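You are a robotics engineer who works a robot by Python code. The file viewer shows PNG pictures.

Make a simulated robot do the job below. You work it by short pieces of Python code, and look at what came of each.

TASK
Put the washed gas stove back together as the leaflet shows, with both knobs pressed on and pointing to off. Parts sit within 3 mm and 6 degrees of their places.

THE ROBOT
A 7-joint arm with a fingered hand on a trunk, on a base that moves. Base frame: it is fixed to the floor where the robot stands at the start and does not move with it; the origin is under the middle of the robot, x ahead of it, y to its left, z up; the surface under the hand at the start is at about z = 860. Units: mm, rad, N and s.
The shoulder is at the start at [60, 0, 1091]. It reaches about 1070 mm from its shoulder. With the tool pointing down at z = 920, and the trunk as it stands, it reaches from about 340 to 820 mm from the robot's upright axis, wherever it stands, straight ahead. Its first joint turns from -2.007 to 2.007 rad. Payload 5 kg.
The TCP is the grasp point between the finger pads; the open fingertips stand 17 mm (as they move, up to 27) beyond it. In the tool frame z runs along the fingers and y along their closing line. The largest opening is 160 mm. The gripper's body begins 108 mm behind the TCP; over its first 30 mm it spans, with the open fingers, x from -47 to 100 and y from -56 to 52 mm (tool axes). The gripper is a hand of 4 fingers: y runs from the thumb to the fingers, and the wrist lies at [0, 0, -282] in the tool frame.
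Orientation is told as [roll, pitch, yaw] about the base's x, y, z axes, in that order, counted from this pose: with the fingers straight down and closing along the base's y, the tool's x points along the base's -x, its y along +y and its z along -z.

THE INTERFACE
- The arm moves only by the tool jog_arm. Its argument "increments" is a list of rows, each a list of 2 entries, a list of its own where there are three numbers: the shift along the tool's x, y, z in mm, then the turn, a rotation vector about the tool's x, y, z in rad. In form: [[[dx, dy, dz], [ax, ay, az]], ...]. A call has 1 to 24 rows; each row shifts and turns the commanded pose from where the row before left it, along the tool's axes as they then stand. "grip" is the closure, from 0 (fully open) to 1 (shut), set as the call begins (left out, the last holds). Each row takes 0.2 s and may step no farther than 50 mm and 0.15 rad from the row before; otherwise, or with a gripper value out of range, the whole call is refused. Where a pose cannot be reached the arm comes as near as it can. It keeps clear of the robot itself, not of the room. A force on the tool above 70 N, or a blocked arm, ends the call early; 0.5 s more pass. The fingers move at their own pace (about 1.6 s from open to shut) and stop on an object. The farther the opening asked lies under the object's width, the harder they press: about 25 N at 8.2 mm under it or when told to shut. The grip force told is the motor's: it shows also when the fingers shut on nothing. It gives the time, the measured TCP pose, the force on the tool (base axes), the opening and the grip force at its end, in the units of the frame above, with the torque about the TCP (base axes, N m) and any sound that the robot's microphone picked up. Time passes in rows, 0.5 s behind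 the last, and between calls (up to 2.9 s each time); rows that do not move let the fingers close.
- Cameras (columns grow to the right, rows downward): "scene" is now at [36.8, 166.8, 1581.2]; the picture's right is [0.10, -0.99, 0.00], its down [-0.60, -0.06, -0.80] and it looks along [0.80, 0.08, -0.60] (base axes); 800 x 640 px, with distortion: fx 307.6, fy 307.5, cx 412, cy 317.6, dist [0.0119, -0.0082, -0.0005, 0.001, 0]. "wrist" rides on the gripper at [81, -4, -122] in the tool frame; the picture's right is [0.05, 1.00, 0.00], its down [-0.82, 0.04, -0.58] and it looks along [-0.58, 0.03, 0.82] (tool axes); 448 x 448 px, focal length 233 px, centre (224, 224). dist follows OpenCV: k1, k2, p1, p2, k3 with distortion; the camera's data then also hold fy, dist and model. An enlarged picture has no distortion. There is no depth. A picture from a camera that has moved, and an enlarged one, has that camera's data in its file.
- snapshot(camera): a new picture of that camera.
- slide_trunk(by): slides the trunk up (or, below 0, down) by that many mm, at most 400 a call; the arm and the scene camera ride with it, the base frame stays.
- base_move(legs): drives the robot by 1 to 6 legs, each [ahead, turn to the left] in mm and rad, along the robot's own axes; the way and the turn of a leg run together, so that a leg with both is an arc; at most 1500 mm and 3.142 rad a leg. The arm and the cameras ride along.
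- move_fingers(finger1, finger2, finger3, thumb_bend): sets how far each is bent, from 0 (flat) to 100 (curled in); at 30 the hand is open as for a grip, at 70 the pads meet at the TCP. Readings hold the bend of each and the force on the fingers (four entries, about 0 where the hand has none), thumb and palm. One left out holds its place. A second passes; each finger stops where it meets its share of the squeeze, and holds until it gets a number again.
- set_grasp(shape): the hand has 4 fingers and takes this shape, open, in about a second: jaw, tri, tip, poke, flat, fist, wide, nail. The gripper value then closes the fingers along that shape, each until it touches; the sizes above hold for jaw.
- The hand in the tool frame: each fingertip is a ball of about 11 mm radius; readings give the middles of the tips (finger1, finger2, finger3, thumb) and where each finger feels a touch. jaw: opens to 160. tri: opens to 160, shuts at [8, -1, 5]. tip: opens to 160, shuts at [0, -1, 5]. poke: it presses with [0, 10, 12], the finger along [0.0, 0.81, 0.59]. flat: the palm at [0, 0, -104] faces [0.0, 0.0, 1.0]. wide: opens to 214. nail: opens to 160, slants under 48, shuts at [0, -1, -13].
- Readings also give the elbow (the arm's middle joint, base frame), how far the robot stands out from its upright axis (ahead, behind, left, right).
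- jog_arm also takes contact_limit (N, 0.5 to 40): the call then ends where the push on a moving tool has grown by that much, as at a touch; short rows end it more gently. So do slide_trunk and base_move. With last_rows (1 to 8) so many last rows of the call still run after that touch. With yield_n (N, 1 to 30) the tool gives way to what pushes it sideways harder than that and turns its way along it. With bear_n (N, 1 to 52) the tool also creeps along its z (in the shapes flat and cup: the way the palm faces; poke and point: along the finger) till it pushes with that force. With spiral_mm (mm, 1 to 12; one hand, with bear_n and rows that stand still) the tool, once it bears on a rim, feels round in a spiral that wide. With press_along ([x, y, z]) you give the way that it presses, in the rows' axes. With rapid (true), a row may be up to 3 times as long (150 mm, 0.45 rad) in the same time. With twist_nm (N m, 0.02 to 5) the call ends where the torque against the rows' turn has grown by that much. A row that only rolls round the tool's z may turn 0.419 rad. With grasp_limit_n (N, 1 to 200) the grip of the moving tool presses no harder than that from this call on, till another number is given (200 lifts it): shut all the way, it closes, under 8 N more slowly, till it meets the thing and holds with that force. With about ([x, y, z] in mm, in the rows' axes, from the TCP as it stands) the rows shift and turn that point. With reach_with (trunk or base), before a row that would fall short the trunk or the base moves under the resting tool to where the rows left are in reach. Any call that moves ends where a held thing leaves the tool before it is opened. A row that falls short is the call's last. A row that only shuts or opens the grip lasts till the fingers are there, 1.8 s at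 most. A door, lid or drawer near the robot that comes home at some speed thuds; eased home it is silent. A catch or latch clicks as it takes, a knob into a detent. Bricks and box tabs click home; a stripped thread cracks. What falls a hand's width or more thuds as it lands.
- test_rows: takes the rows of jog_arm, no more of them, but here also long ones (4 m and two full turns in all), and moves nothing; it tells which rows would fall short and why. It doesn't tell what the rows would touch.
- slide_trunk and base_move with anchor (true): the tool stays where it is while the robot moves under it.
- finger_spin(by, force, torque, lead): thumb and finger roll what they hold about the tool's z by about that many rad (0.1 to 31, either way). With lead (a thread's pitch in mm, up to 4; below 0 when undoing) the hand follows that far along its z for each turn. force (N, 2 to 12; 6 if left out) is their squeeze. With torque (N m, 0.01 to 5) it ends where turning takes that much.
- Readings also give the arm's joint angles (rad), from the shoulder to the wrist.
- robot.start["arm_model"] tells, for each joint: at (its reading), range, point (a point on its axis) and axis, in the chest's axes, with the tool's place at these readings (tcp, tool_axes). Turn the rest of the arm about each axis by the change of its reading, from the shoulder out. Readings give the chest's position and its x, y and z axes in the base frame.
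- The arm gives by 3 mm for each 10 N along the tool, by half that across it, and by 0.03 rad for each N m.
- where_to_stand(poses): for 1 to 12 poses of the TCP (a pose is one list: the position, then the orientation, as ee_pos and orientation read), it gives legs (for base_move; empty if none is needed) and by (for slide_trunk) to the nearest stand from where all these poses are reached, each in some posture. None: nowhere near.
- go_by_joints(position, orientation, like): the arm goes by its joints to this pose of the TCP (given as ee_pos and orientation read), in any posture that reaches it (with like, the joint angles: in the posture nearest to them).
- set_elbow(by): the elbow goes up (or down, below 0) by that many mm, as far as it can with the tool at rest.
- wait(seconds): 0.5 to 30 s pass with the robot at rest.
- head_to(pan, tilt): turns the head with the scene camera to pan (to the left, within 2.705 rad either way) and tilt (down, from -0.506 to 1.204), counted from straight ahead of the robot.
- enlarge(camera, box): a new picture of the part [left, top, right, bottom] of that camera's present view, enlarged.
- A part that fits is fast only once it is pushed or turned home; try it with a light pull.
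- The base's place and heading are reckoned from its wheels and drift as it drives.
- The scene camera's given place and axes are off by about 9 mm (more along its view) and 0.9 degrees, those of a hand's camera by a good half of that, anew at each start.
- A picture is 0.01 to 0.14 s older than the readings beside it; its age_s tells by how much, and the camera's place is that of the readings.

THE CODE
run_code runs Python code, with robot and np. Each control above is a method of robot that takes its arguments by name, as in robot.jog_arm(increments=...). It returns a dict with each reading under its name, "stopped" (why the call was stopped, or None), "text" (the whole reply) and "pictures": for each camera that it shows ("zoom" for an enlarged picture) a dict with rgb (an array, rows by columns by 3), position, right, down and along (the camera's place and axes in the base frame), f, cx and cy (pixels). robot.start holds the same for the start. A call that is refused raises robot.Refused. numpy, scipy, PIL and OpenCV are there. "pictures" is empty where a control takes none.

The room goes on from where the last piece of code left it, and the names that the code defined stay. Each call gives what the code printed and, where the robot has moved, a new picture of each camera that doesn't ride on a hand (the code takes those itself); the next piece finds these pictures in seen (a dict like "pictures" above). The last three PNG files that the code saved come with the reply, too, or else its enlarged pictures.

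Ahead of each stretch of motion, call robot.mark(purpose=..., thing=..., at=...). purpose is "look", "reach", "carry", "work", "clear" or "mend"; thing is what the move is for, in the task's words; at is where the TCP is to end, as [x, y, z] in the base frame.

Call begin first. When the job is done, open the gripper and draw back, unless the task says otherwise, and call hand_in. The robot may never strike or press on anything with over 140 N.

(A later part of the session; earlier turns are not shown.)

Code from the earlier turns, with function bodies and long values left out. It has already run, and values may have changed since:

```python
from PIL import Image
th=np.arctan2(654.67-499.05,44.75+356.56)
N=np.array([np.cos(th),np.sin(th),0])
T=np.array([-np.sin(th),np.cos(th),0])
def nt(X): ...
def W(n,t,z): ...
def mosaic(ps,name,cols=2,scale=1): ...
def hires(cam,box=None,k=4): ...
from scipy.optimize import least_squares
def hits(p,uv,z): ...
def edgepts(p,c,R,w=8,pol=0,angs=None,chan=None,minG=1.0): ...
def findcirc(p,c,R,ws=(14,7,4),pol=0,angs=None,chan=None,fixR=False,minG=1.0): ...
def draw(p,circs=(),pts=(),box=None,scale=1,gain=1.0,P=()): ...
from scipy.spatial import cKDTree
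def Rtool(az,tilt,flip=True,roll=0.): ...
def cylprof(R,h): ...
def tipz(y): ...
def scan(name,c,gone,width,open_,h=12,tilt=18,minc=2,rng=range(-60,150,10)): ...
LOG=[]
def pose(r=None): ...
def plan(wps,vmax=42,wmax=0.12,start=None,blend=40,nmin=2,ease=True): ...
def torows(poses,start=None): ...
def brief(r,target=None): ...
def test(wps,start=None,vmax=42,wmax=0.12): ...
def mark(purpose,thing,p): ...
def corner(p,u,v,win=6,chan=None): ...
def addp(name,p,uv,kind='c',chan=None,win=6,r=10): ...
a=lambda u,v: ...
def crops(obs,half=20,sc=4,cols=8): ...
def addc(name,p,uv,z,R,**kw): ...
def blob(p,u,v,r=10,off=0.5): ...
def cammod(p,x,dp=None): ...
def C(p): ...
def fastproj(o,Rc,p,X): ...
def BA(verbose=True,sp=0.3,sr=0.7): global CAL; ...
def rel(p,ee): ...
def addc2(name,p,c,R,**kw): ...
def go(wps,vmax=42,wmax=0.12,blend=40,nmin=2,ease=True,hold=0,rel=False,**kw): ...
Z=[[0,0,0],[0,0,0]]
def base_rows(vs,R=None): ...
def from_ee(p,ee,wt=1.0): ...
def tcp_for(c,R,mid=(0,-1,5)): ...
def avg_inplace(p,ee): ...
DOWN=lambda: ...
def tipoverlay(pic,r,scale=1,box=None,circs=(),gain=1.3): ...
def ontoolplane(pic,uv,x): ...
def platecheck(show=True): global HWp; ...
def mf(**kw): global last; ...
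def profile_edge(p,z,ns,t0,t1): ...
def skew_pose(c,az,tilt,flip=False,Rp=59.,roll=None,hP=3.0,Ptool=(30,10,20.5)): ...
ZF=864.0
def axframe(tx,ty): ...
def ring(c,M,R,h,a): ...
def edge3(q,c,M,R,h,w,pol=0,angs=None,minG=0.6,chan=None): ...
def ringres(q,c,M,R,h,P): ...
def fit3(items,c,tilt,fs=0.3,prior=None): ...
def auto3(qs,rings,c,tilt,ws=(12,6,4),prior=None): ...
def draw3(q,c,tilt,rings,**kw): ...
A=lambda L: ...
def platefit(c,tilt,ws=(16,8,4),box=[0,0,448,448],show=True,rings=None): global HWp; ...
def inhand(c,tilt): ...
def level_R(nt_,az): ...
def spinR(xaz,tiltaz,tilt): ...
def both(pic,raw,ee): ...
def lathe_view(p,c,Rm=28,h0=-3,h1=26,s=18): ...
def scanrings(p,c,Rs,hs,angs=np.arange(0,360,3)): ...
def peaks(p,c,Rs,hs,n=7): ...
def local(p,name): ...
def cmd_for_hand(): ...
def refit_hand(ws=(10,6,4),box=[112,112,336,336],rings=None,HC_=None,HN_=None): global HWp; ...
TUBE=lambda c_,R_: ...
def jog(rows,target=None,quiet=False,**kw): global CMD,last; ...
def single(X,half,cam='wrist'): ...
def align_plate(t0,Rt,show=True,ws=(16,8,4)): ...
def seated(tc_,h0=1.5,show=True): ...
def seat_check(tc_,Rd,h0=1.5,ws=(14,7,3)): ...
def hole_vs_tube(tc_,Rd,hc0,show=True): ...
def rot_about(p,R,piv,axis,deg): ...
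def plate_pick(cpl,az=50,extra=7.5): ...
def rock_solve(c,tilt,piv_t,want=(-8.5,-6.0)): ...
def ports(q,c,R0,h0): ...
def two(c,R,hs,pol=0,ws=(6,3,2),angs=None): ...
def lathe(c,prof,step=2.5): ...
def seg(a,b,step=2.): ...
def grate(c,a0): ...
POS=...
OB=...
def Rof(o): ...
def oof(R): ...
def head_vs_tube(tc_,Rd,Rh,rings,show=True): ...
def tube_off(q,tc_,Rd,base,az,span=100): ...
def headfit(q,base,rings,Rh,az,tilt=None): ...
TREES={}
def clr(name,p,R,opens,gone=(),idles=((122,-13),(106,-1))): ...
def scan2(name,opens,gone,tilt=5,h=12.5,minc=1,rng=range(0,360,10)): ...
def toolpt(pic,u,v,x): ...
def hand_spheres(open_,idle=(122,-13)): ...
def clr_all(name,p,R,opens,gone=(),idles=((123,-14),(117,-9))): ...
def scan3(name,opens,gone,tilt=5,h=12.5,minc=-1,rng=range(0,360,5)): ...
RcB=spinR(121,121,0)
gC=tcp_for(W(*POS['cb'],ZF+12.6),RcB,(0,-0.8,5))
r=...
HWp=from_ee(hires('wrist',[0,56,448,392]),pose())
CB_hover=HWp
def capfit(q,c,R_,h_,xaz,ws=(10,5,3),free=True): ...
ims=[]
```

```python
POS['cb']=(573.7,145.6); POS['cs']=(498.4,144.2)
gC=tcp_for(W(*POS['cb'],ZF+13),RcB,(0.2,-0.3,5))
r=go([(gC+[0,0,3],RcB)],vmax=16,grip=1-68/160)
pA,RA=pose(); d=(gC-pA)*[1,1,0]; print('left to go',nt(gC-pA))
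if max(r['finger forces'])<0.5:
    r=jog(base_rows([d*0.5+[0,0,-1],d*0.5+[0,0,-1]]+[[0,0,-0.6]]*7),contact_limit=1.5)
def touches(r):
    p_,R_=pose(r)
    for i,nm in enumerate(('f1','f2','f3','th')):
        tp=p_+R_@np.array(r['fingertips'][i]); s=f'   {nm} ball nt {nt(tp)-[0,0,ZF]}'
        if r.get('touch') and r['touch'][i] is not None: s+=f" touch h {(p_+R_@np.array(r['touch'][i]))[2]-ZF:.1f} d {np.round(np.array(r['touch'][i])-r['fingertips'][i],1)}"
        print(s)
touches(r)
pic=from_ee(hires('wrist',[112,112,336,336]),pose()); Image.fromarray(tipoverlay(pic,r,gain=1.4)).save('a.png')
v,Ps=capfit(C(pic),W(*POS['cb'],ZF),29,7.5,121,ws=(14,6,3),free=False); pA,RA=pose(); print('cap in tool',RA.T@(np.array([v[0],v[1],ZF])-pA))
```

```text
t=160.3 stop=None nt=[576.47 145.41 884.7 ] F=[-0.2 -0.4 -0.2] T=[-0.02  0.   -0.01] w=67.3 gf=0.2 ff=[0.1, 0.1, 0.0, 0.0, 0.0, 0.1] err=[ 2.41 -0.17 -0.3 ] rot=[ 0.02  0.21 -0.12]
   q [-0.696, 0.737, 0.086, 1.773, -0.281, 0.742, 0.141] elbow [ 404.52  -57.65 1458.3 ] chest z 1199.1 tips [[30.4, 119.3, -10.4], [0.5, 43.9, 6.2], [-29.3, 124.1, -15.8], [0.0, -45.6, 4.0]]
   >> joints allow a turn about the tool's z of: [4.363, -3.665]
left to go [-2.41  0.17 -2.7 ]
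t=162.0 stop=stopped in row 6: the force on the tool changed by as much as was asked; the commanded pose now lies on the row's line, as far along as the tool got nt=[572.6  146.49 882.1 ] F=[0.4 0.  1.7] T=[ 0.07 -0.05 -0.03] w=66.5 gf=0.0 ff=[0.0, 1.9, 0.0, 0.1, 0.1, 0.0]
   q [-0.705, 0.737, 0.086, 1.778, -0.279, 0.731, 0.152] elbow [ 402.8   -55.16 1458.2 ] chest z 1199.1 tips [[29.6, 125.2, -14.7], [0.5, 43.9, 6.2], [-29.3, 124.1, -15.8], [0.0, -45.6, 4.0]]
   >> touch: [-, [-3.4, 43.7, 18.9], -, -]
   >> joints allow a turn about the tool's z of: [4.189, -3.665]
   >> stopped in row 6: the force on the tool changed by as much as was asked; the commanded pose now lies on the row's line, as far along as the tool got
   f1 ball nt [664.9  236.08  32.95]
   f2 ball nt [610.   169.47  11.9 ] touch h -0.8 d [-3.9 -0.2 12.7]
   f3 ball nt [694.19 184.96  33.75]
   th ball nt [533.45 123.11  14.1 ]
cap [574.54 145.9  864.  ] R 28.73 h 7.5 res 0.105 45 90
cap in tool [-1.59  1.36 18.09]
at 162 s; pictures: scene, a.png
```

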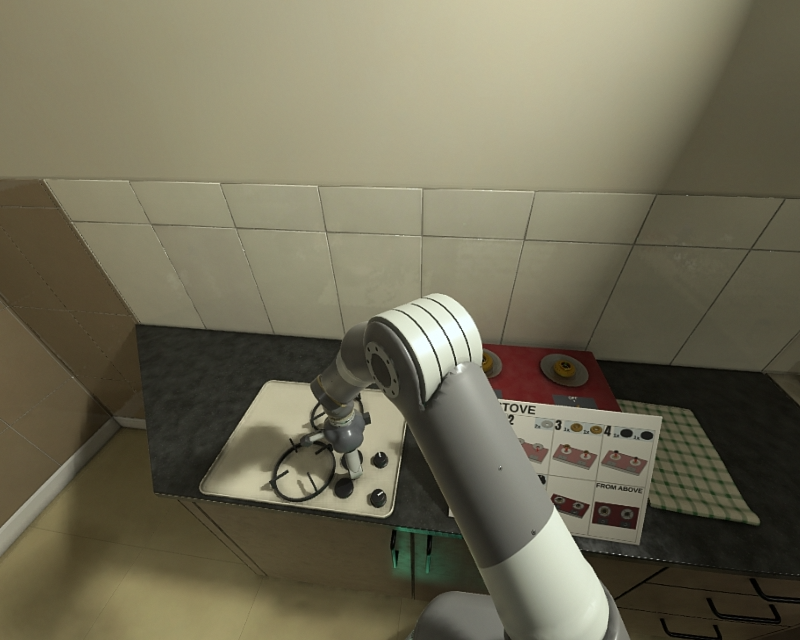

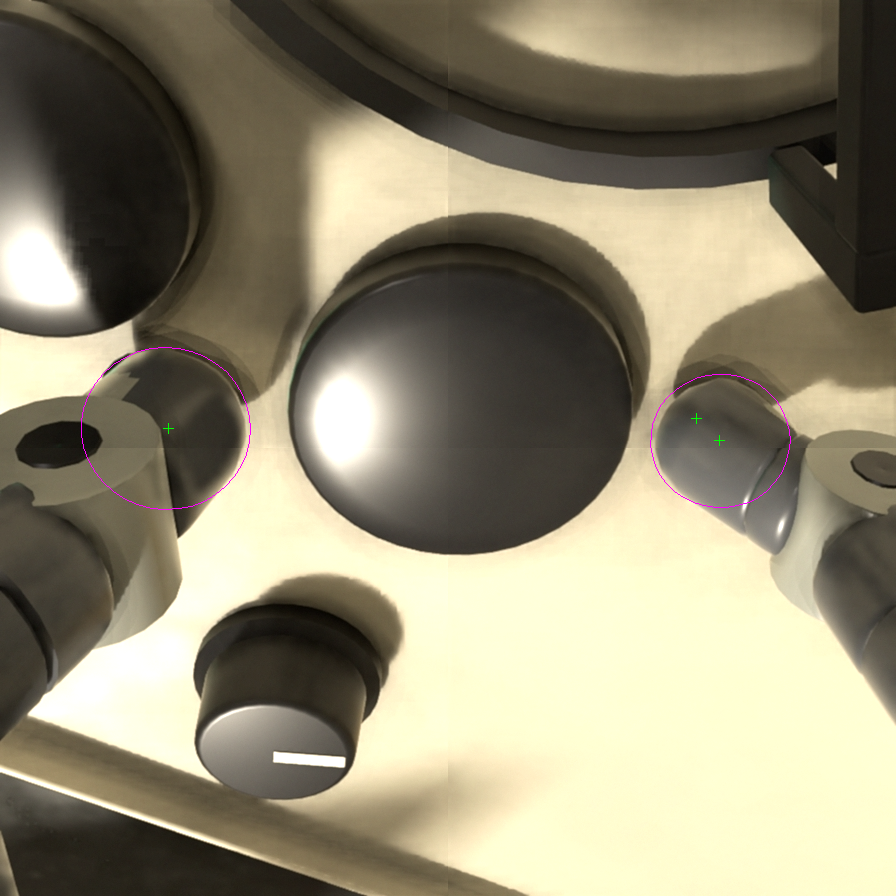

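```python
# roll about the finger's tip so that the thumb comes down too, and centre
rows=[[[-1.5,1.2,0.9+0.2],[-0.021,0,0]],Z]
r=jog(rows,quiet=True); 
r=jog([Z],grip=1-46/160,grasp_limit_n=18)
touches(r)
pic=from_ee(hires('wrist',[112,112,336,336]),pose()); Image.fromarray(tipoverlay(pic,r,gain=1.4)).save('a.png')
v,Ps=capfit(C(pic),W(*POS['cb'],ZF),29,7.5,121,ws=(14,6,3),free=False); pA,RA=pose(); print('cap in tool',RA.T@(np.array([v[0],v[1],ZF])-pA))
```

```text
t=164.0 stop=None nt=[573.37 144.05 886.4 ] F=[-1.9 -1.6 11.3] T=[-0.07  0.07  0.01] w=46.9 gf=4.7 ff=[0.0, 6.5, 0.1, 0.0, 6.9, 0.0]
   q [-0.705, 0.724, 0.082, 1.798, -0.274, 0.702, 0.162] elbow [ 402.74  -59.21 1464.9 ] chest z 1200.0 tips [[29.6, 108.9, -2.7], [-0.8, 28.8, 3.8], [-30.0, 108.9, -3.3], [-0.1, -35.5, 3.8]]
   >> mean force: [-1.2, -0.6, 6.27]
   >> touch: [-, [-1.0, 26.8, 13.2], -, [0.1, -30.1, 12.4]]
   >> joints allow a turn about the tool's z of: [4.189, -3.665]
   f1 ball nt [651.68 225.19  27.41]
   f2 ball nt [598.55 158.17  19.14] touch h 9.7 d [-0.2 -2.   9.4]
   f3 ball nt [682.21 173.99  27.53]
   th ball nt [542.98 125.84  17.93] touch h 9.4 d [0.2 5.4 8.6]
cap [572.65 143.02 864.  ] R 29.06 h 7.5 res 0.122 45 71
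cap in tool [-0.69 -1.56 22.37]
at 164 s; pictures: scene, a.png
```

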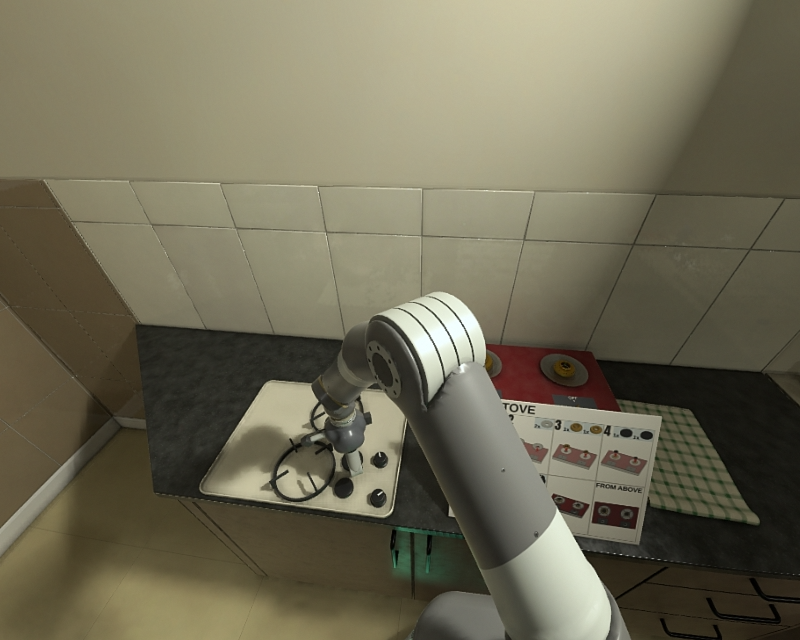

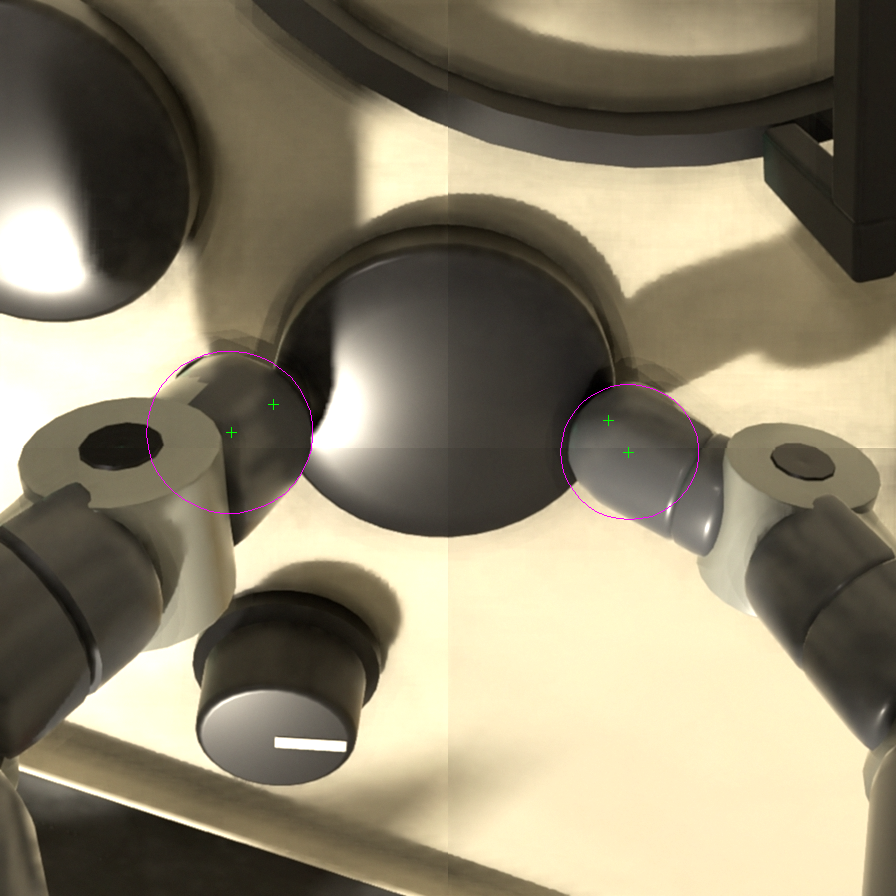

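```python
l=LOG[-2]; brief(l); touches(l)
for l in LOG:
    if 68<l['clock']<119: print(l['clock'],l['ft_force'],l['finger forces'],[None if t is None else np.round(np.array(t)-f_,1).tolist() for t,f_ in zip(l.get('touch') or [None]*4,l['fingertips'])], [x for x in l['text'].split('\n') if 'mean' in x])
print(robot.start.keys()); print(robot.start['text'][:3000])
```

```text
t=162.7 stop=None nt=[573.6  144.38 882.5 ] F=[-0.8  0.5  3.6] T=[-0.12  0.09 -0.08] w=68.8 gf=0.1 ff=[0.1, 0.1, 0.1, 0.0, 2.9, 0.1]
   q [-0.705, 0.73, 0.082, 1.794, -0.272, 0.702, 0.164] elbow [ 403.32  -60.19 1458.6 ] chest z 1199.1 tips [[29.6, 125.2, -14.7], [-0.1, 44.4, 6.2], [-29.3, 124.1, -15.8], [0.1, -47.4, 3.7]]
   >> touch: [-, -, -, [-4.6, -52.6, 17.3]]
   >> joints allow a turn about the tool's z of: [4.189, -3.665]
   f1 ball nt [666.07 233.41  35.56]
   f2 ball nt [611.92 167.02  13.06]
   f3 ball nt [695.13 182.16  36.17]
   th ball nt [532.81 120.37  14.  ] touch h 0.3 d [-4.7 -5.2 13.6]
68.9 [-0.3, -0.5, 6.7] [6.5, 0.0, 0.0, 0.0, 0.0, 0.1] [[7.1, -4.3, 11.8], None, None, None] []
70.0 [1.2, -0.4, 5.1] [4.7, 0.1, 0.1, 0.0, 0.0, 0.0] [[7.6, -3.0, 12.2], None, None, None] []
71.3 [3.1, -0.7, 6.0] [4.2, 0.1, 11.8, 0.0, 13.8, 0.0] [[6.3, -3.1, 11.5], None, [1.4, -6.9, -10.9], [-2.4, 11.5, -6.6]] ['mean force: [-0.26, 0.7, 5.05]']
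74.3 [-0.5, 0.4, -1.2] [0.3, 0.1, 8.1, 0.1, 8.0, 0.0] [None, None, [1.4, -6.3, -11.7], [-1.4, 11.1, -5.8]] ['mean force: [-0.13, -0.04, -0.52]']
79.2 [-0.8, -0.6, -1.5] [0.0, 0.0, 7.8, 0.0, 7.8, 0.0] [None, None, [1.0, -7.0, -11.4], [0.1, 10.8, -6.2]] []
82.3 [-1.0, 0.2, -0.9] [0.1, 0.0, 7.8, 0.0, 7.7, 0.1] [None, None, [0.6, -6.1, -11.9], [-0.7, 11.1, -5.5]] []
84.6 [-0.8, -0.2, 0.9] [0.1, 0.0, 9.3, 0.0, 7.9, 0.1] [None, None, [-0.4, -4.2, -8.7], [-0.6, 10.8, -5.3]] []
85.4 [0.3, 0.0, 1.1] [0.1, 0.0, 8.7, 0.1, 7.6, 0.0] [None, None, [0.2, -4.0, -8.9], [-1.7, 11.6, -5.6]] ['mean force: [-0.05, 0.88, 0.56]']
86.3 [0.4, -0.8, 0.6] [0.1, 0.0, 8.7, 0.1, 7.5, 0.0] [None, None, [0.1, -4.4, -8.2], [-1.5, 10.7, -5.8]] ['mean force: [-0.1, -0.29, 0.9]']
87.2 [-0.1, 0.1, -0.6] [0.1, 0.1, 2.4, 0.0, 2.3, 0.0] [None, None, [0.4, -8.3, -10.9], [-0.5, 11.8, -5.9]] ['mean force: [-0.31, -0.03, 0.12]']
89.1 [0.1, 0.1, -0.2] [0.2, 0.0, 2.7, 0.1, 2.3, 0.0] [None, None, [0.7, -7.3, -8.0], [-0.5, 11.5, -5.1]] ['mean force: [0.15, -0.05, -0.57]']
89.8 [0.2, 0.0, 0.0] [0.1, 0.0, 2.5, 0.1, 2.4, 0.0] [None, None, [1.3, -8.1, -10.2], [-0.5, 11.9, -4.8]] ['mean force: [0.37, -0.11, -0.31]']
91.1 [0.2, 0.2, -0.2] [0.0, 0.0, 0.1, 0.0, 0.0, 0.0] [None, None, None, None] ['mean force: [0.14, 0.17, -0.1]']
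92.0 [-0.4, 0.3, -0.7] [0.1, 0.0, 0.1, 0.1, 0.0, 0.0] [None, None, None, None] ['mean force: [0.12, 0.08, 0.07]']
95.3 [0.2, 0.6, 0.0] [0.0, 0.0, 0.1, 0.1, 0.0, 0.0] [None, None, None, None] []
99.3 [-0.1, 0.5, 0.0] [0.0, 0.0, 0.0, 0.0, 0.0, 0.0] [None, None, None, None] []
103.0 [-1.8, 0.8, 6.3] [6.7, 0.1, 0.1, 0.1, 0.1, 0.1] [[6.6, -3.5, 12.2], None, None, None] []
104.5 [-1.3, 0.3, 7.3] [7.9, 0.0, 0.0, 0.0, 0.0, 0.0] [[7.8, -2.9, 12.1], None, None, None] []
105.8 [2.5, -1.3, 8.2] [8.9, 0.0, 10.6, 0.0, 16.9, 0.0] [[7.7, -3.5, 12.2], None, [-0.7, -8.1, -6.2], [-1.3, 11.3, -7.3]] ['mean force: [1.03, -0.43, 6.93]']
107.7 [0.4, -0.8, -1.1] [0.1, 0.0, 11.0, 0.0, 11.0, 0.0] [None, None, [-0.1, -7.3, -6.8], [-0.7, 10.8, -8.3]] []
112.6 [0.1, -0.1, -0.2] [0.0, 0.0, 10.9, 0.0, 10.9, 0.0] [None, None, [0.7, -6.2, -5.9], [-1.0, 10.8, -7.5]] []
114.7 [-0.1, 0.5, -1.3] [0.0, 0.1, 10.8, 0.0, 10.8, 0.1] [None, None, [1.3, -6.8, -5.9], [-1.1, 11.6, -7.0]] []
116.4 [-0.1, 0.0, -1.5] [0.0, 0.1, 9.5, 0.0, 9.5, 0.1] [None, None, [-0.7, -7.1, -5.6], [-0.6, 10.6, -6.9]] []
117.7 [-0.5, -0.2, 0.1] [0.0, 0.0, 0.7, 0.1, 1.0, 0.0] [None, None, [-1.7, -7.5, 7.2], [-0.8, 13.4, -2.8]] ['mean force: [-0.05, 0.22, -0.51]']
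dict_keys(['stopped', 'text', 'clock', 'ee_pos', 'orientation', 'ft_force', 'wrist_torque', 'gripper_width', 'grip_force', 'shape', 'bend', 'finger forces', 'fingertips', 'joint angles', 'elbow', 'trunk travel left (down, up)', 'robot x, y, heading', 'stands out', 'chest position', 'chest axes', 'head pan, tilt', 'pictures', 'arm_model'])
clock: 0.0
ee_pos: [521.0, -59.6, 1108.3]
orientation: [0.0, -0.001, -0.001]
ft_force: [0.6, -0.5, 0.1]
wrist_torque: [0.02, 0.0, -0.01]
gripper_width: 159.8
grip_force: 0.3
shape: jaw
bend: [30.0, 30.0, 30.0, 30.0]
finger forces: [0.0, 0.0, 0.1, 0.1, 0.0, 0.1]
fingertips: [[29.7, 90.3, 7.1], [-0.5, 89.9, 7.2], [-30.2, 89.4, 7.6], [0.5, -91.9, 3.9]]
joint angles: [0.063, 0.101, -0.072, 1.784, -0.426, 1.492, -2.14]
elbow: [136.5, -6.8, 1469.1]
trunk travel left (down, up): [-700.0, 290.0]
robot x, y, heading: [3.2, -1.2, 0.006]
stands out: [585.0, 302.0, 345.0, 345.0]
chest position: [0.2, 1.2, 1090.4]
chest axes: [[1.0, 0.0, 0.0], [0.0, 1.0, 0.0], [0.0, 0.0, 1.0]]
head pan, tilt: [0.105, 0.644]
at 164 s; pictures: none, as the robot has not moved
```

```python
pA,RA=pose()
mark('mend','big cap',gC)
r=go([(np.array([gC[0],gC[1],931.]),RcB)],vmax=20,grip=1-68/160)
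r=robot.set_grasp(shape='nail'); last=r; LOG.append({k:v for k,v in r.items() if k!='pictures'}); brief(r)
r=jog([Z],grip=1-68/160)
touches(r)
NP=from_ee(hires('wrist',[0,112,448,336]),pose()); Image.fromarray(tipoverlay(NP,r,gain=1.3,scale=0.8)).save('a.png')
```

```text
t=165.3 stop=None nt=[573.67 146.5  925.7 ] F=[-0.3  0.3 -0.1] T=[-0.01  0.01  0.01] w=67.1 gf=0.1 ff=[0.1, 0.0, 0.1, 0.0, 0.0, 0.0] err=[-0.39  0.92 -5.3 ] rot=[-0.05 -0.62 -0.35]
   q [-0.712, 0.656, 0.08, 1.778, -0.302, 0.822, 0.131] elbow [ 383.33  -73.03 1479.9 ] chest z 1199.3 tips [[30.5, 123.7, -14.5], [0.4, 44.0, 5.9], [-29.6, 123.4, -13.7], [-0.1, -45.1, 4.0]]
   >> joints allow a turn about the tool's z of: [4.363, -3.665]
t=166.2 stop=None nt=[573.45 146.48 925.9 ] F=[0.  0.1 0.8] T=[ 0.   -0.02 -0.01] w=159.7 gf=0.0 ff=[0.0, 0.0, 0.0, 0.1, 0.1, 0.0]
   q [-0.712, 0.656, 0.08, 1.778, -0.302, 0.822, 0.131] elbow [ 383.33  -73.03 1479.9 ] chest z 1199.3 tips [[30.1, 124.4, -14.9], [0.0, 90.0, 7.5], [-29.9, 125.3, -14.8], [-0.9, -87.6, 6.5]]
t=168.6 stop=None nt=[573.45 146.48 925.9 ] F=[ 0.1 -0.2  0.7] T=[ 0.01 -0.05 -0.05] w=68.4 gf=0.2 ff=[0.1, 0.0, 0.0, 0.0, 0.1, 0.1]
   q [-0.712, 0.656, 0.08, 1.778, -0.302, 0.822, 0.131] elbow [ 383.33  -73.03 1479.9 ] chest z 1199.3 tips [[29.9, 124.4, -13.4], [0.6, 43.6, 3.9], [-29.9, 125.3, -14.8], [-0.3, -47.1, 2.1]]
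   >> mean force: [-0.1, -0.32, -0.16]
   >> joints allow a turn about the tool's z of: [4.363, -3.665]
   f1 ball nt [665.1  235.68  75.78]
   f2 ball nt [610.69 169.2   58.26]
   f3 ball nt [696.34 184.7   77.72]
   th ball nt [533.1  122.2   59.52]
at 169 s; pictures: scene, a.png
```

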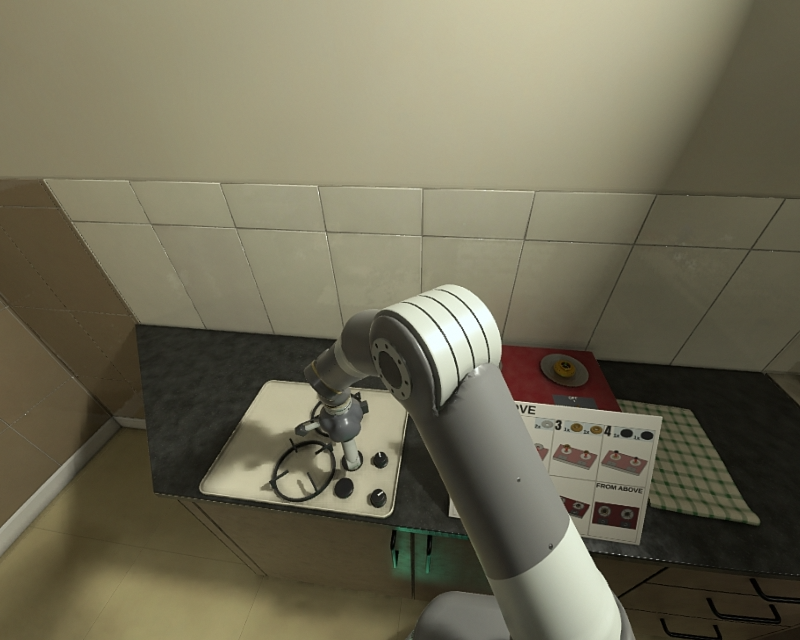

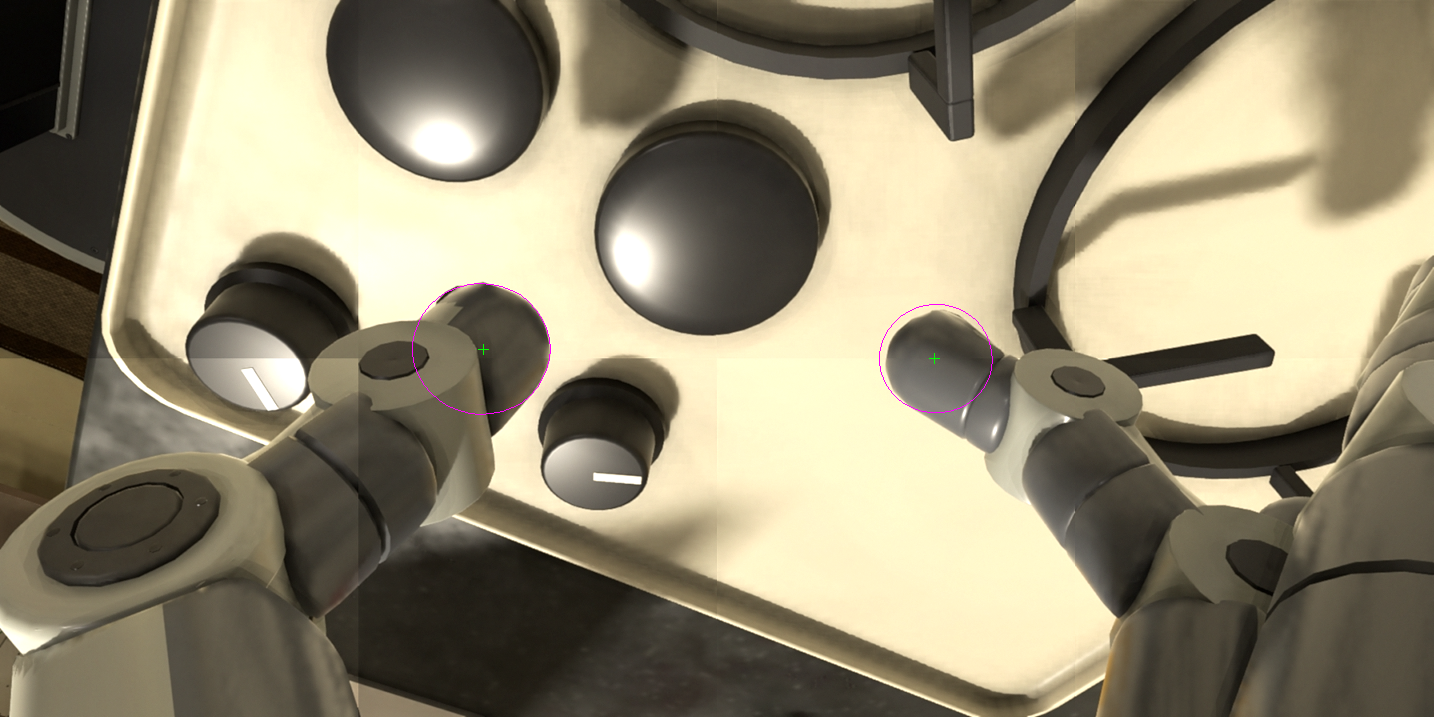

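```python
pA,RA=pose(); ims=[]
for i in (3,1):
    X=pA+RA@(np.array(r['fingertips'][i])+[0,0,-2]); pic=single(X,26); ims.append(draw(C(pic),gain=1.8,scale=1.5,pts=[pA+RA@np.array(r['fingertips'][i])]))
for i in (3,1):
    X=pA+RA@np.array(r['fingertips'][i]); pic=single(X,60,'scene'); ims.append(draw(C(pic),gain=1.5,scale=0.84,pts=[X]))
mosaic(ims,'a.png',2)
print(robot.start['arm_model'].keys() if isinstance(robot.start['arm_model'],dict) else robot.start['arm_model'])
```

```text
dict_keys(['at', 'range', 'point', 'axis', 'slides', 'tcp', 'tool_axes'])
at 169 s; pictures: a.png
```

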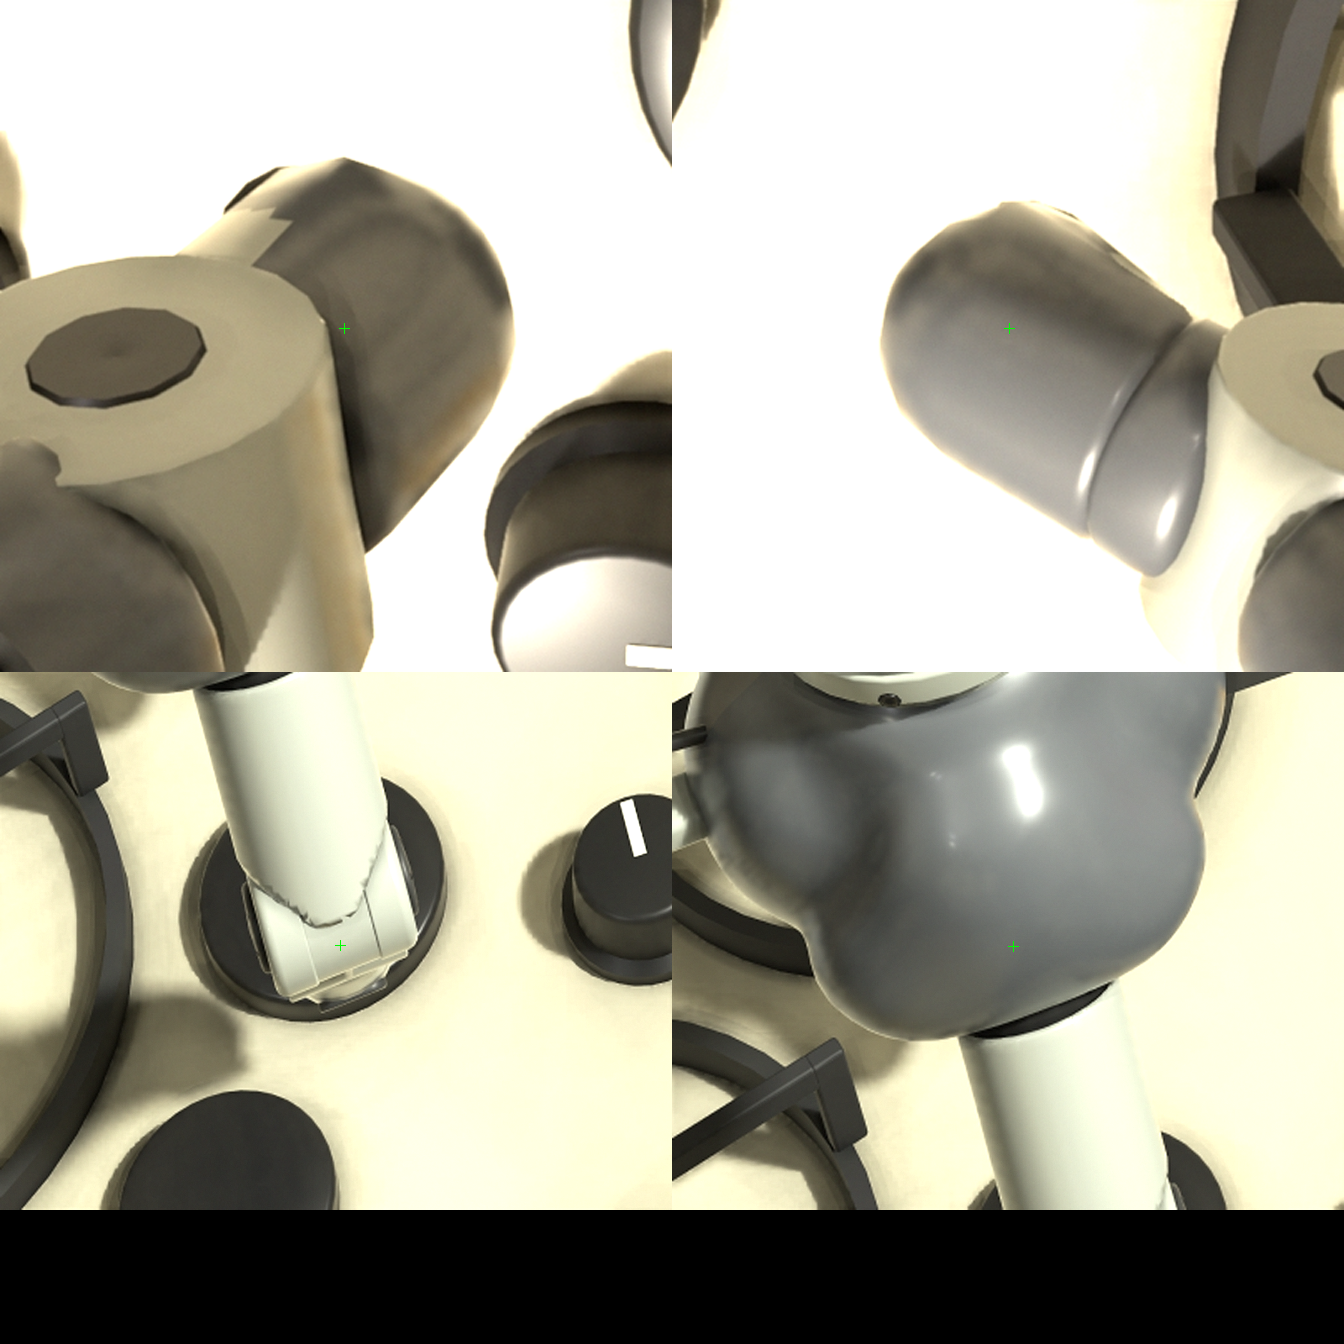

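```python
print(last['bend'])
r=mf(finger2=50,thumb_bend=50)
touches(r)
NP2=from_ee(hires('wrist',[0,112,448,336]),pose()); Image.fromarray(tipoverlay(NP2,r,gain=1.3,scale=0.8)).save('a.png')
```

```text
[1.0, 54.0, 2.0, 50.0]
t=169.5 stop=None nt=[573.45 146.48 925.8 ] F=[ 0.6 -0.1 -0.2] T=[ 0.02 -0.03 -0.02] w=165.0 gf=0.1 ff=[0.0, 0.0, 0.0, 0.0, 0.0, 0.0]
   q [-0.712, 0.656, 0.08, 1.778, -0.302, 0.822, 0.131] elbow [ 383.33  -73.03 1479.9 ] chest z 1199.3 tips [[29.9, 124.4, -13.4], [0.4, 50.3, 6.5], [-29.9, 125.3, -14.8], [0.4, -53.4, 3.6]]
   >> mean force: [-0.02, -0.06, 0.03]
   bend [1.0, 50.0, 1.0, 50.0]
   f1 ball nt [665.1  235.68  75.68]
   f2 ball nt [616.58 172.43  55.6 ]
   f3 ball nt [696.34 184.7   77.62]
   th ball nt [527.34 119.58  57.88]
at 170 s; pictures: scene, a.png
```

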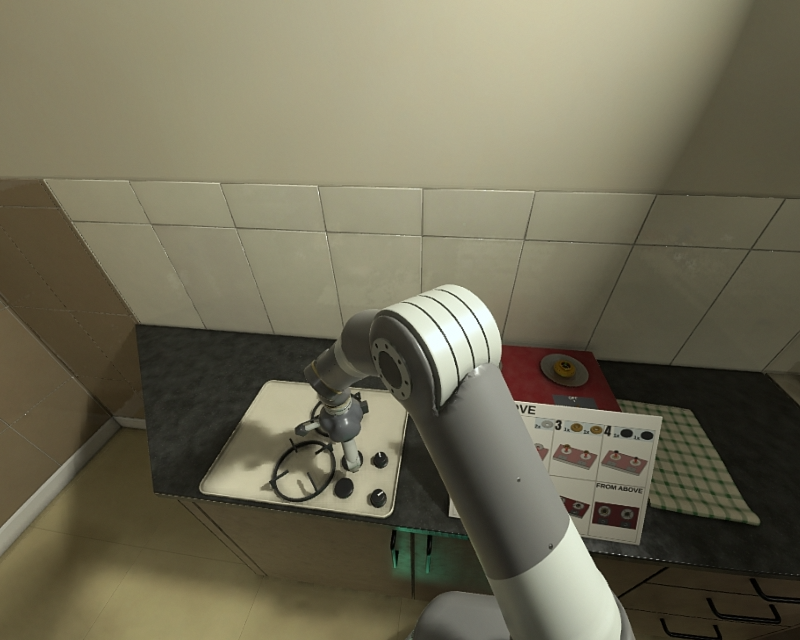

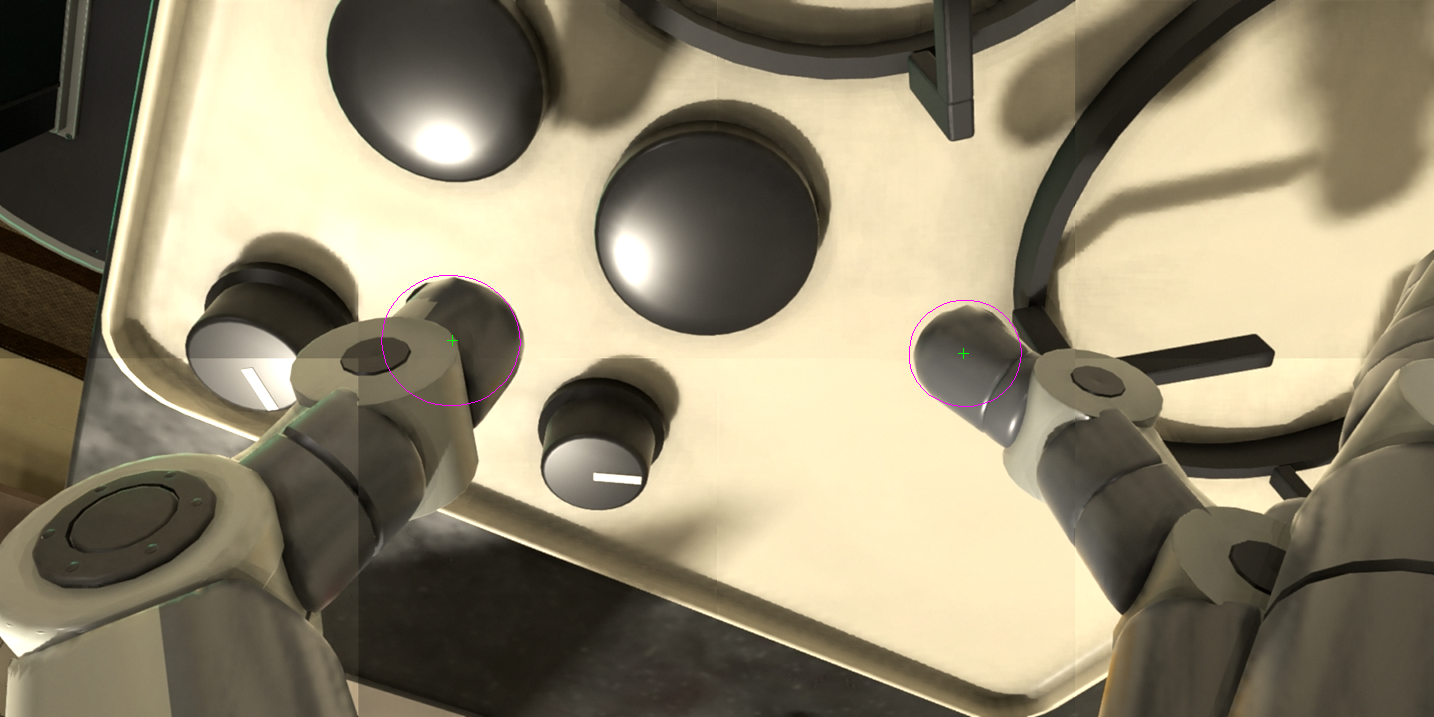

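```python
def hand_asym(yf,yt,idle=(124,-14),zf=None):
    S=[]
    def finger(pts,rs,name,x=0):
        pts=[np.array([x,a,b],float) for a,b in pts]
        for i in range(len(pts)-1):
            for u in (0,0.33,0.67): S.append((name,pts[i]+(pts[i+1]-pts[i])*u,rs[i]+(rs[i+1]-rs[i])*u))
    bf=np.radians(np.interp(yf,[0,9,44,49,58.7,91],[68,57,37,31,25,-5])); bt=np.radians(np.interp(-yt,[13,43,52.5,62.3,93],[30,12,8,4,-18]))
    zf=np.interp(yf,[0,9,14],[-3,4,6]) if zf is None else zf
    finger([(yf,zf),(yf+27*np.sin(bf),zf-27*np.cos(bf)),(np.interp(yf,[9,49,91],[52,67,82]),np.interp(yf,[9,49],[-46,-57])),(50,-100)],[11.5,12,14,14],'f2')
    finger([(yt,4),(yt-25*np.sin(bt),4-25*np.cos(bt)),(-np.interp(-yt,[13,52,93],[55,68,80]),-54),(-52,-100)],[13,13.5,16,16],'th')
    u=np.clip((122-idle[0])/27,0,1)
    for x,nm in ((30,'f1'),(-30,'f3')): finger([idle,(107-9*u,-34+12*u),(85-3*u,-66+5*u),(50,-100)],[11.5,12,14,14],nm,x)
    return S
def clrS(name,p,R,Ss,gone):
    keys=[k for k in OB if k!=name and k not in gone]; key=(name,tuple(gone))
    if key not in TREES: TREES[key]=(cKDTree(np.vstack([OB[k] for k in keys])),np.concatenate([[k]*len(OB[k]) for k in keys]))
    tr,lab=TREES[key]; best={}
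    for S in Ss:
        for dz in (0,8,16,24,32):
            d,i=tr.query(np.array([nt(p+R@c)-[0,0,ZF-dz] for _,c,_ in S]))
            for (nm,c,r_),dd,ii in zip(S,d,i):
                if nm not in best or dd-r_<best[nm][0]: best[nm]=(round(float(dd-r_),1),str(lab[ii]))
    return best
POS['cb']=(572.7,143.6)
q=C(NP2); v,Ps=capfit(q,W(*POS['cb'],ZF),29,7.5,121,ws=(10,5,3),free=False)
OB['cb']=lathe(POS['cb'],[(29.3,2),(29.3,9),(24,10),(18,10),(12,10),(6,10)]); OB['cs']=lathe(POS['cs'],[(24.3,2),(24.3,9),(18,10),(12,10),(6,10)]); TREES={}
def scan4(name,Rc,gone,yf=9,minc=0,rng=range(0,360,4),tilt=0):
    print(name,gone); yc=yf-10.5-2.5-Rc; yt=yc-Rc-12.5-3
    for xa in rng:
        R=spinR(xa,xa,tilt); p=tcp_for(W(*POS[name],ZF+12),R,(0,yc,4)); b=clrS(name,p,R,[hand_asym(yf,yt)],gone)
        if min(v[0] for v in b.values())>minc: print('  ',xa,b)
scan4('cb',29,('hb','hs'),minc=-1); scan4('cs',24,('hb','hs','cb'),minc=-1)
```

```text
cap [571.47 143.88 864.  ] R 28.61 h 7.5 res 0.146 45 90
cb ('hb', 'hs')
   60 {'f2': (30.2, 'k1'), 'th': (0.6, 'g2'), 'f1': (52.5, 'g1'), 'f3': (14.5, 'tray')}
   64 {'f2': (33.1, 'k1'), 'th': (2.2, 'cs'), 'f1': (43.6, 'g1'), 'f3': (21.1, 'tray')}
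   68 {'f2': (35.9, 'k1'), 'th': (-0.1, 'cs'), 'f1': (34.2, 'g1'), 'f3': (28.9, 'tray')}
   120 {'f2': (-0.3, 'g1'), 'th': (5.5, 'cs'), 'f1': (1.5, 'g1'), 'f3': (2.6, 'g1')}
   236 {'f2': (-0.6, 'g2'), 'th': (25.6, 'k1'), 'f1': (14.1, 'tray'), 'f3': (9.7, 'g2')}
   240 {'f2': (1.6, 'g2'), 'th': (28.6, 'k1'), 'f1': (17.2, 'tray'), 'f3': (7.6, 'tray')}
   244 {'f2': (2.9, 'cs'), 'th': (31.6, 'k1'), 'f1': (20.0, 'tray'), 'f3': (6.9, 'tray')}
   248 {'f2': (0.6, 'cs'), 'th': (34.7, 'k1'), 'f1': (22.3, 'tray'), 'f3': (7.4, 'tray')}
   292 {'f2': (1.0, 'cs'), 'th': (21.5, 'g1'), 'f1': (8.6, 'tray'), 'f3': (23.2, 'tray')}
   296 {'f2': (3.5, 'cs'), 'th': (21.7, 'g1'), 'f1': (6.9, 'tray'), 'f3': (21.5, 'tray')}
   300 {'f2': (6.3, 'cs'), 'th': (22.4, 'g1'), 'f1': (6.8, 'tray'), 'f3': (18.9, 'tray')}
   304 {'f2': (9.2, 'cs'), 'th': (21.6, 'g2'), 'f1': (6.8, 'k2'), 'f3': (16.0, 'tray')}
   308 {'f2': (12.4, 'cs'), 'th': (18.7, 'g2'), 'f1': (7.1, 'k2'), 'f3': (12.8, 'tray')}
   312 {'f2': (15.6, 'cs'), 'th': (15.9, 'g2'), 'f1': (6.8, 'tray'), 'f3': (9.7, 'tray')}
   316 {'f2': (19.0, 'cs'), 'th': (13.1, 'g2'), 'f1': (7.0, 'tray'), 'f3': (7.4, 'tray')}
   320 {'f2': (21.9, 'cs'), 'th': (10.1, 'g2'), 'f1': (8.9, 'tray'), 'f3': (6.9, 'tray')}
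   324 {'f2': (24.3, 'k1'), 'th': (7.3, 'g2'), 'f1': (11.7, 'tray'), 'f3': (7.6, 'tray')}
   328 {'f2': (21.0, 'k1'), 'th': (4.6, 'g2'), 'f1': (14.8, 'tray'), 'f3': (6.6, 'k2')}
   332 {'f2': (16.9, 'k1'), 'th': (2.3, 'g2'), 'f1': (17.7, 'tray'), 'f3': (7.1, 'tray')}
   336 {'f2': (12.5, 'k1'), 'th': (0.5, 'g2'), 'f1': (20.2, 'tray'), 'f3': (6.8, 'tray')}
   340 {'f2': (8.0, 'k1'), 'th': (-0.6, 'g2'), 'f1': (22.2, 'tray'), 'f3': (8.0, 'tray')}
cs ('hb', 'hs', 'cb')
   24 {'f2': (24.8, 'k2'), 'th': (-0.9, 'g2'), 'f1': (6.8, 'tray'), 'f3': (16.1, 'tray')}
   28 {'f2': (28.7, 'k2'), 'th': (1.4, 'g2'), 'f1': (7.6, 'tray'), 'f3': (14.2, 'tray')}
   32 {'f2': (27.7, 'k1'), 'th': (3.8, 'g2'), 'f1': (10.6, 'tray'), 'f3': (12.1, 'tray')}
   36 {'f2': (25.4, 'k1'), 'th': (6.3, 'g2'), 'f1': (12.2, 'k1'), 'f3': (9.8, 'tray')}
   40 {'f2': (23.8, 'k1'), 'th': (8.4, 'g2'), 'f1': (12.9, 'k1'), 'f3': (7.8, 'tray')}
   44 {'f2': (22.7, 'k1'), 'th': (7.3, 'tray'), 'f1': (15.6, 'k1'), 'f3': (6.8, 'tray')}
   48 {'f2': (22.4, 'k1'), 'th': (5.7, 'tray'), 'f1': (19.7, 'k1'), 'f3': (6.9, 'tray')}
   52 {'f2': (22.7, 'k1'), 'th': (4.3, 'tray'), 'f1': (24.9, 'k1'), 'f3': (8.6, 'tray')}
   56 {'f2': (23.8, 'k1'), 'th': (2.9, 'tray'), 'f1': (31.0, 'k1'), 'f3': (12.5, 'tray')}
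   60 {'f2': (25.5, 'k1'), 'th': (1.5, 'tray'), 'f1': (37.8, 'k1'), 'f3': (12.2, 'k1')}
   64 {'f2': (27.7, 'k1'), 'th': (0.2, 'tray'), 'f1': (44.8, 'k1'), 'f3': (13.4, 'k1')}
   68 {'f2': (30.5, 'k1'), 'th': (-0.8, 'tray'), 'f1': (39.5, 'g1'), 'f3': (15.9, 'k1')}
   120 {'f2': (3.4, 'g2'), 'th': (0.7, 'tray'), 'f1': (10.0, 'g2'), 'f3': (3.8, 'g1')}
   124 {'f2': (1.2, 'g2'), 'th': (2.0, 'tray'), 'f1': (8.5, 'g2'), 'f3': (8.9, 'g1')}
   128 {'f2': (-0.8, 'g2'), 'th': (3.4, 'tray'), 'f1': (9.9, 'g2'), 'f3': (8.7, 'g1')}
   220 {'f2': (-0.0, 'g2'), 'th': (40.5, 'k2'), 'f1': (54.3, 'tray'), 'f3': (14.5, 'tray')}
   224 {'f2': (4.5, 'g2'), 'th': (42.5, 'k1'), 'f1': (59.4, 'tray'), 'f3': (21.8, 'tray')}
   228 {'f2': (3.8, 'tray'), 'th': (42.3, 'k1'), 'f1': (63.9, 'tray'), 'f3': (29.5, 'tray')}
   232 {'f2': (2.1, 'tray'), 'th': (42.4, 'k1'), 'f1': (67.9, 'tray'), 'f3': (36.3, 'tray')}
   236 {'f2': (0.7, 'tray'), 'th': (42.9, 'k1'), 'f1': (71.3, 'tray'), 'f3': (42.5, 'tray')}
   240 {'f2': (-0.3, 'tray'), 'th': (41.7, 'g2'), 'f1': (73.8, 'tray'), 'f3': (48.2, 'tray')}
   300 {'f2': (-0.8, 'tray'), 'th': (2.4, 'g2'), 'f1': (51.3, 'tray'), 'f3': (75.1, 'tray')}
   304 {'f2': (0.0, 'tray'), 'th': (0.1, 'g2'), 'f1': (46.1, 'tray'), 'f3': (72.9, 'tray')}
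at 170 s; pictures: none, as the robot has not moved
```

```python
q=C(CB_hover)
a0=np.degrees(th)
g2o=findcirc(q,W(*POS['g2'],ZF+9),80,ws=(14,7,3),pol=1,angs=np.arange(-125,-52,1.)+a0,fixR=False); print('g2 outer top',nt(g2o['c']),g2o['R'],g2o['rms'],g2o['n'])
Xs=np.array([nt(x) for x in hits(q,g2o['P'],ZF+9)]); print(Xs[np.argmin(np.abs(Xs[:,0]-532))])
q=C(NP2); cb_=findcirc(q,W(*POS['cb'],ZF+7.5),29,ws=(10,5,3),pol=1); print(nt(cb_['c']),cb_['R'])
r=mf(finger2=73,thumb_bend=37)
```

```text
g2 outer top [529.91 261.92 873.  ] 80.01105682542995 0.08640547850153273 66
[532.69 181.91 873.  ]
[571.3  144.17 871.5 ] 28.817313124061712
t=170.8 stop=None nt=[573.45 146.48 925.8 ] F=[-0.2 -0.6  0.2] T=[ 0.    0.06 -0.01] w=186.5 gf=0.1 ff=[0.0, 0.1, 0.0, 0.0, 0.0, 0.0]
   q [-0.712, 0.656, 0.08, 1.778, -0.302, 0.822, 0.131] elbow [ 383.33  -73.03 1479.9 ] chest z 1199.3 tips [[29.9, 124.4, -13.4], [0.7, 25.2, 6.2], [-29.9, 125.3, -14.8], [-0.3, -74.9, 4.4]]
   >> mean force: [0.12, 0.0, -0.07]
   bend [1.0, 63.0, 1.0, 41.0]
at 171 s; pictures: scene
```

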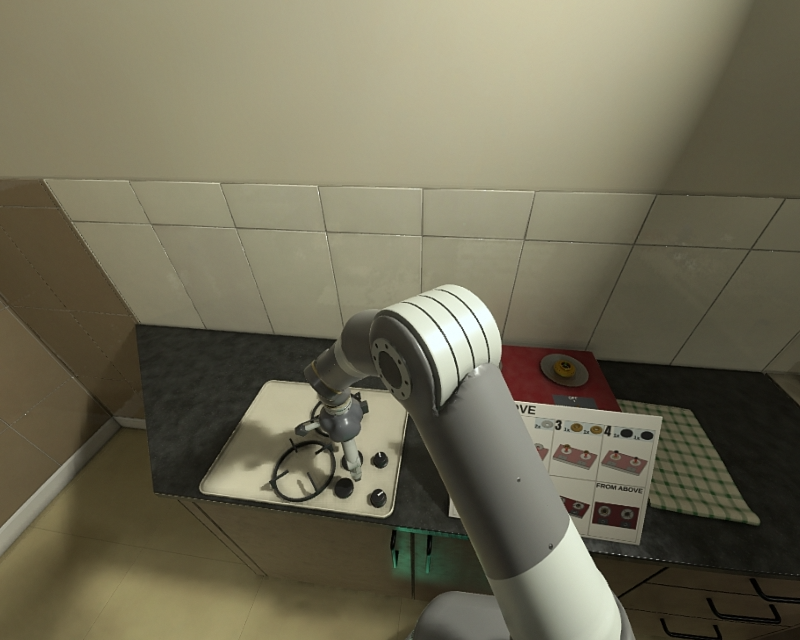

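```python
POS['cb']=(571.5,144.1); POS['g2']=(529.9,261.9)
def Rcap(xa,roll): return Rtool(xa,0,True,roll)
# roll<0 lowers the thumb side; roll>0 lowers the finger side
RcB=Rcap(62,2.0); print((RcB@[0,1,0])[2])
midc=np.array([0,-36.0,3])
gC=tcp_for(W(*POS['cb'],ZF+12),RcB,midc)
Rw=Rcap(72,1.5)
r=go([(tcp_for(W(*POS['cb'],ZF+46),Rw,midc),Rw),(gC+[0,0,15],RcB)],vmax=30,wmax=0.13,blend=25,hold=1,grasp_limit_n=15)
print(r['bend']); touches(r)
NP3=from_ee(hires('wrist',[0,112,448,336]),pose()); Image.fromarray(tipoverlay(NP3,r,gain=1.3,scale=0.8)).save('a.png')
cb_=findcirc(C(NP3),W(*POS['cb'],ZF+7.5),29,ws=(12,6,3),pol=1); print(nt(cb_['c']),cb_['R'])
```

```text
-0.03489949670250097
t=173.3 stop=None nt=[604.13 127.4  891.9 ] F=[ 0.   0.1 -0.6] T=[-0.02 -0.01  0.01] w=196.3 gf=0.0 ff=[0.0, 0.1, 0.1, 0.0, 0.0, 0.1] err=[ 0.77  0.24 -0.84] rot=[-0.14  0.31  0.38]
   q [-0.785, 0.745, -0.124, 1.73, -0.021, 0.81, 0.853] elbow [ 389.66  -43.42 1457.4 ] chest z 1199.3 tips [[29.9, 124.4, -13.4], [-0.2, 3.9, 1.7], [-29.9, 125.3, -14.8], [0.5, -83.8, 4.0]]
   >> joints allow a turn about the tool's z of: [3.316, -4.538]
[1.0, 73.0, 1.0, 37.0]
   f1 ball nt [728.61  96.03  36.22]
   f2 ball nt [607.42 125.44  26.05]
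   f3 ball nt [701.73  42.61  37.77]
   th ball nt [530.03 166.74  27.25]
[572.1  143.91 871.5 ] 28.891207192672372
at 173 s; pictures: scene, a.png
```

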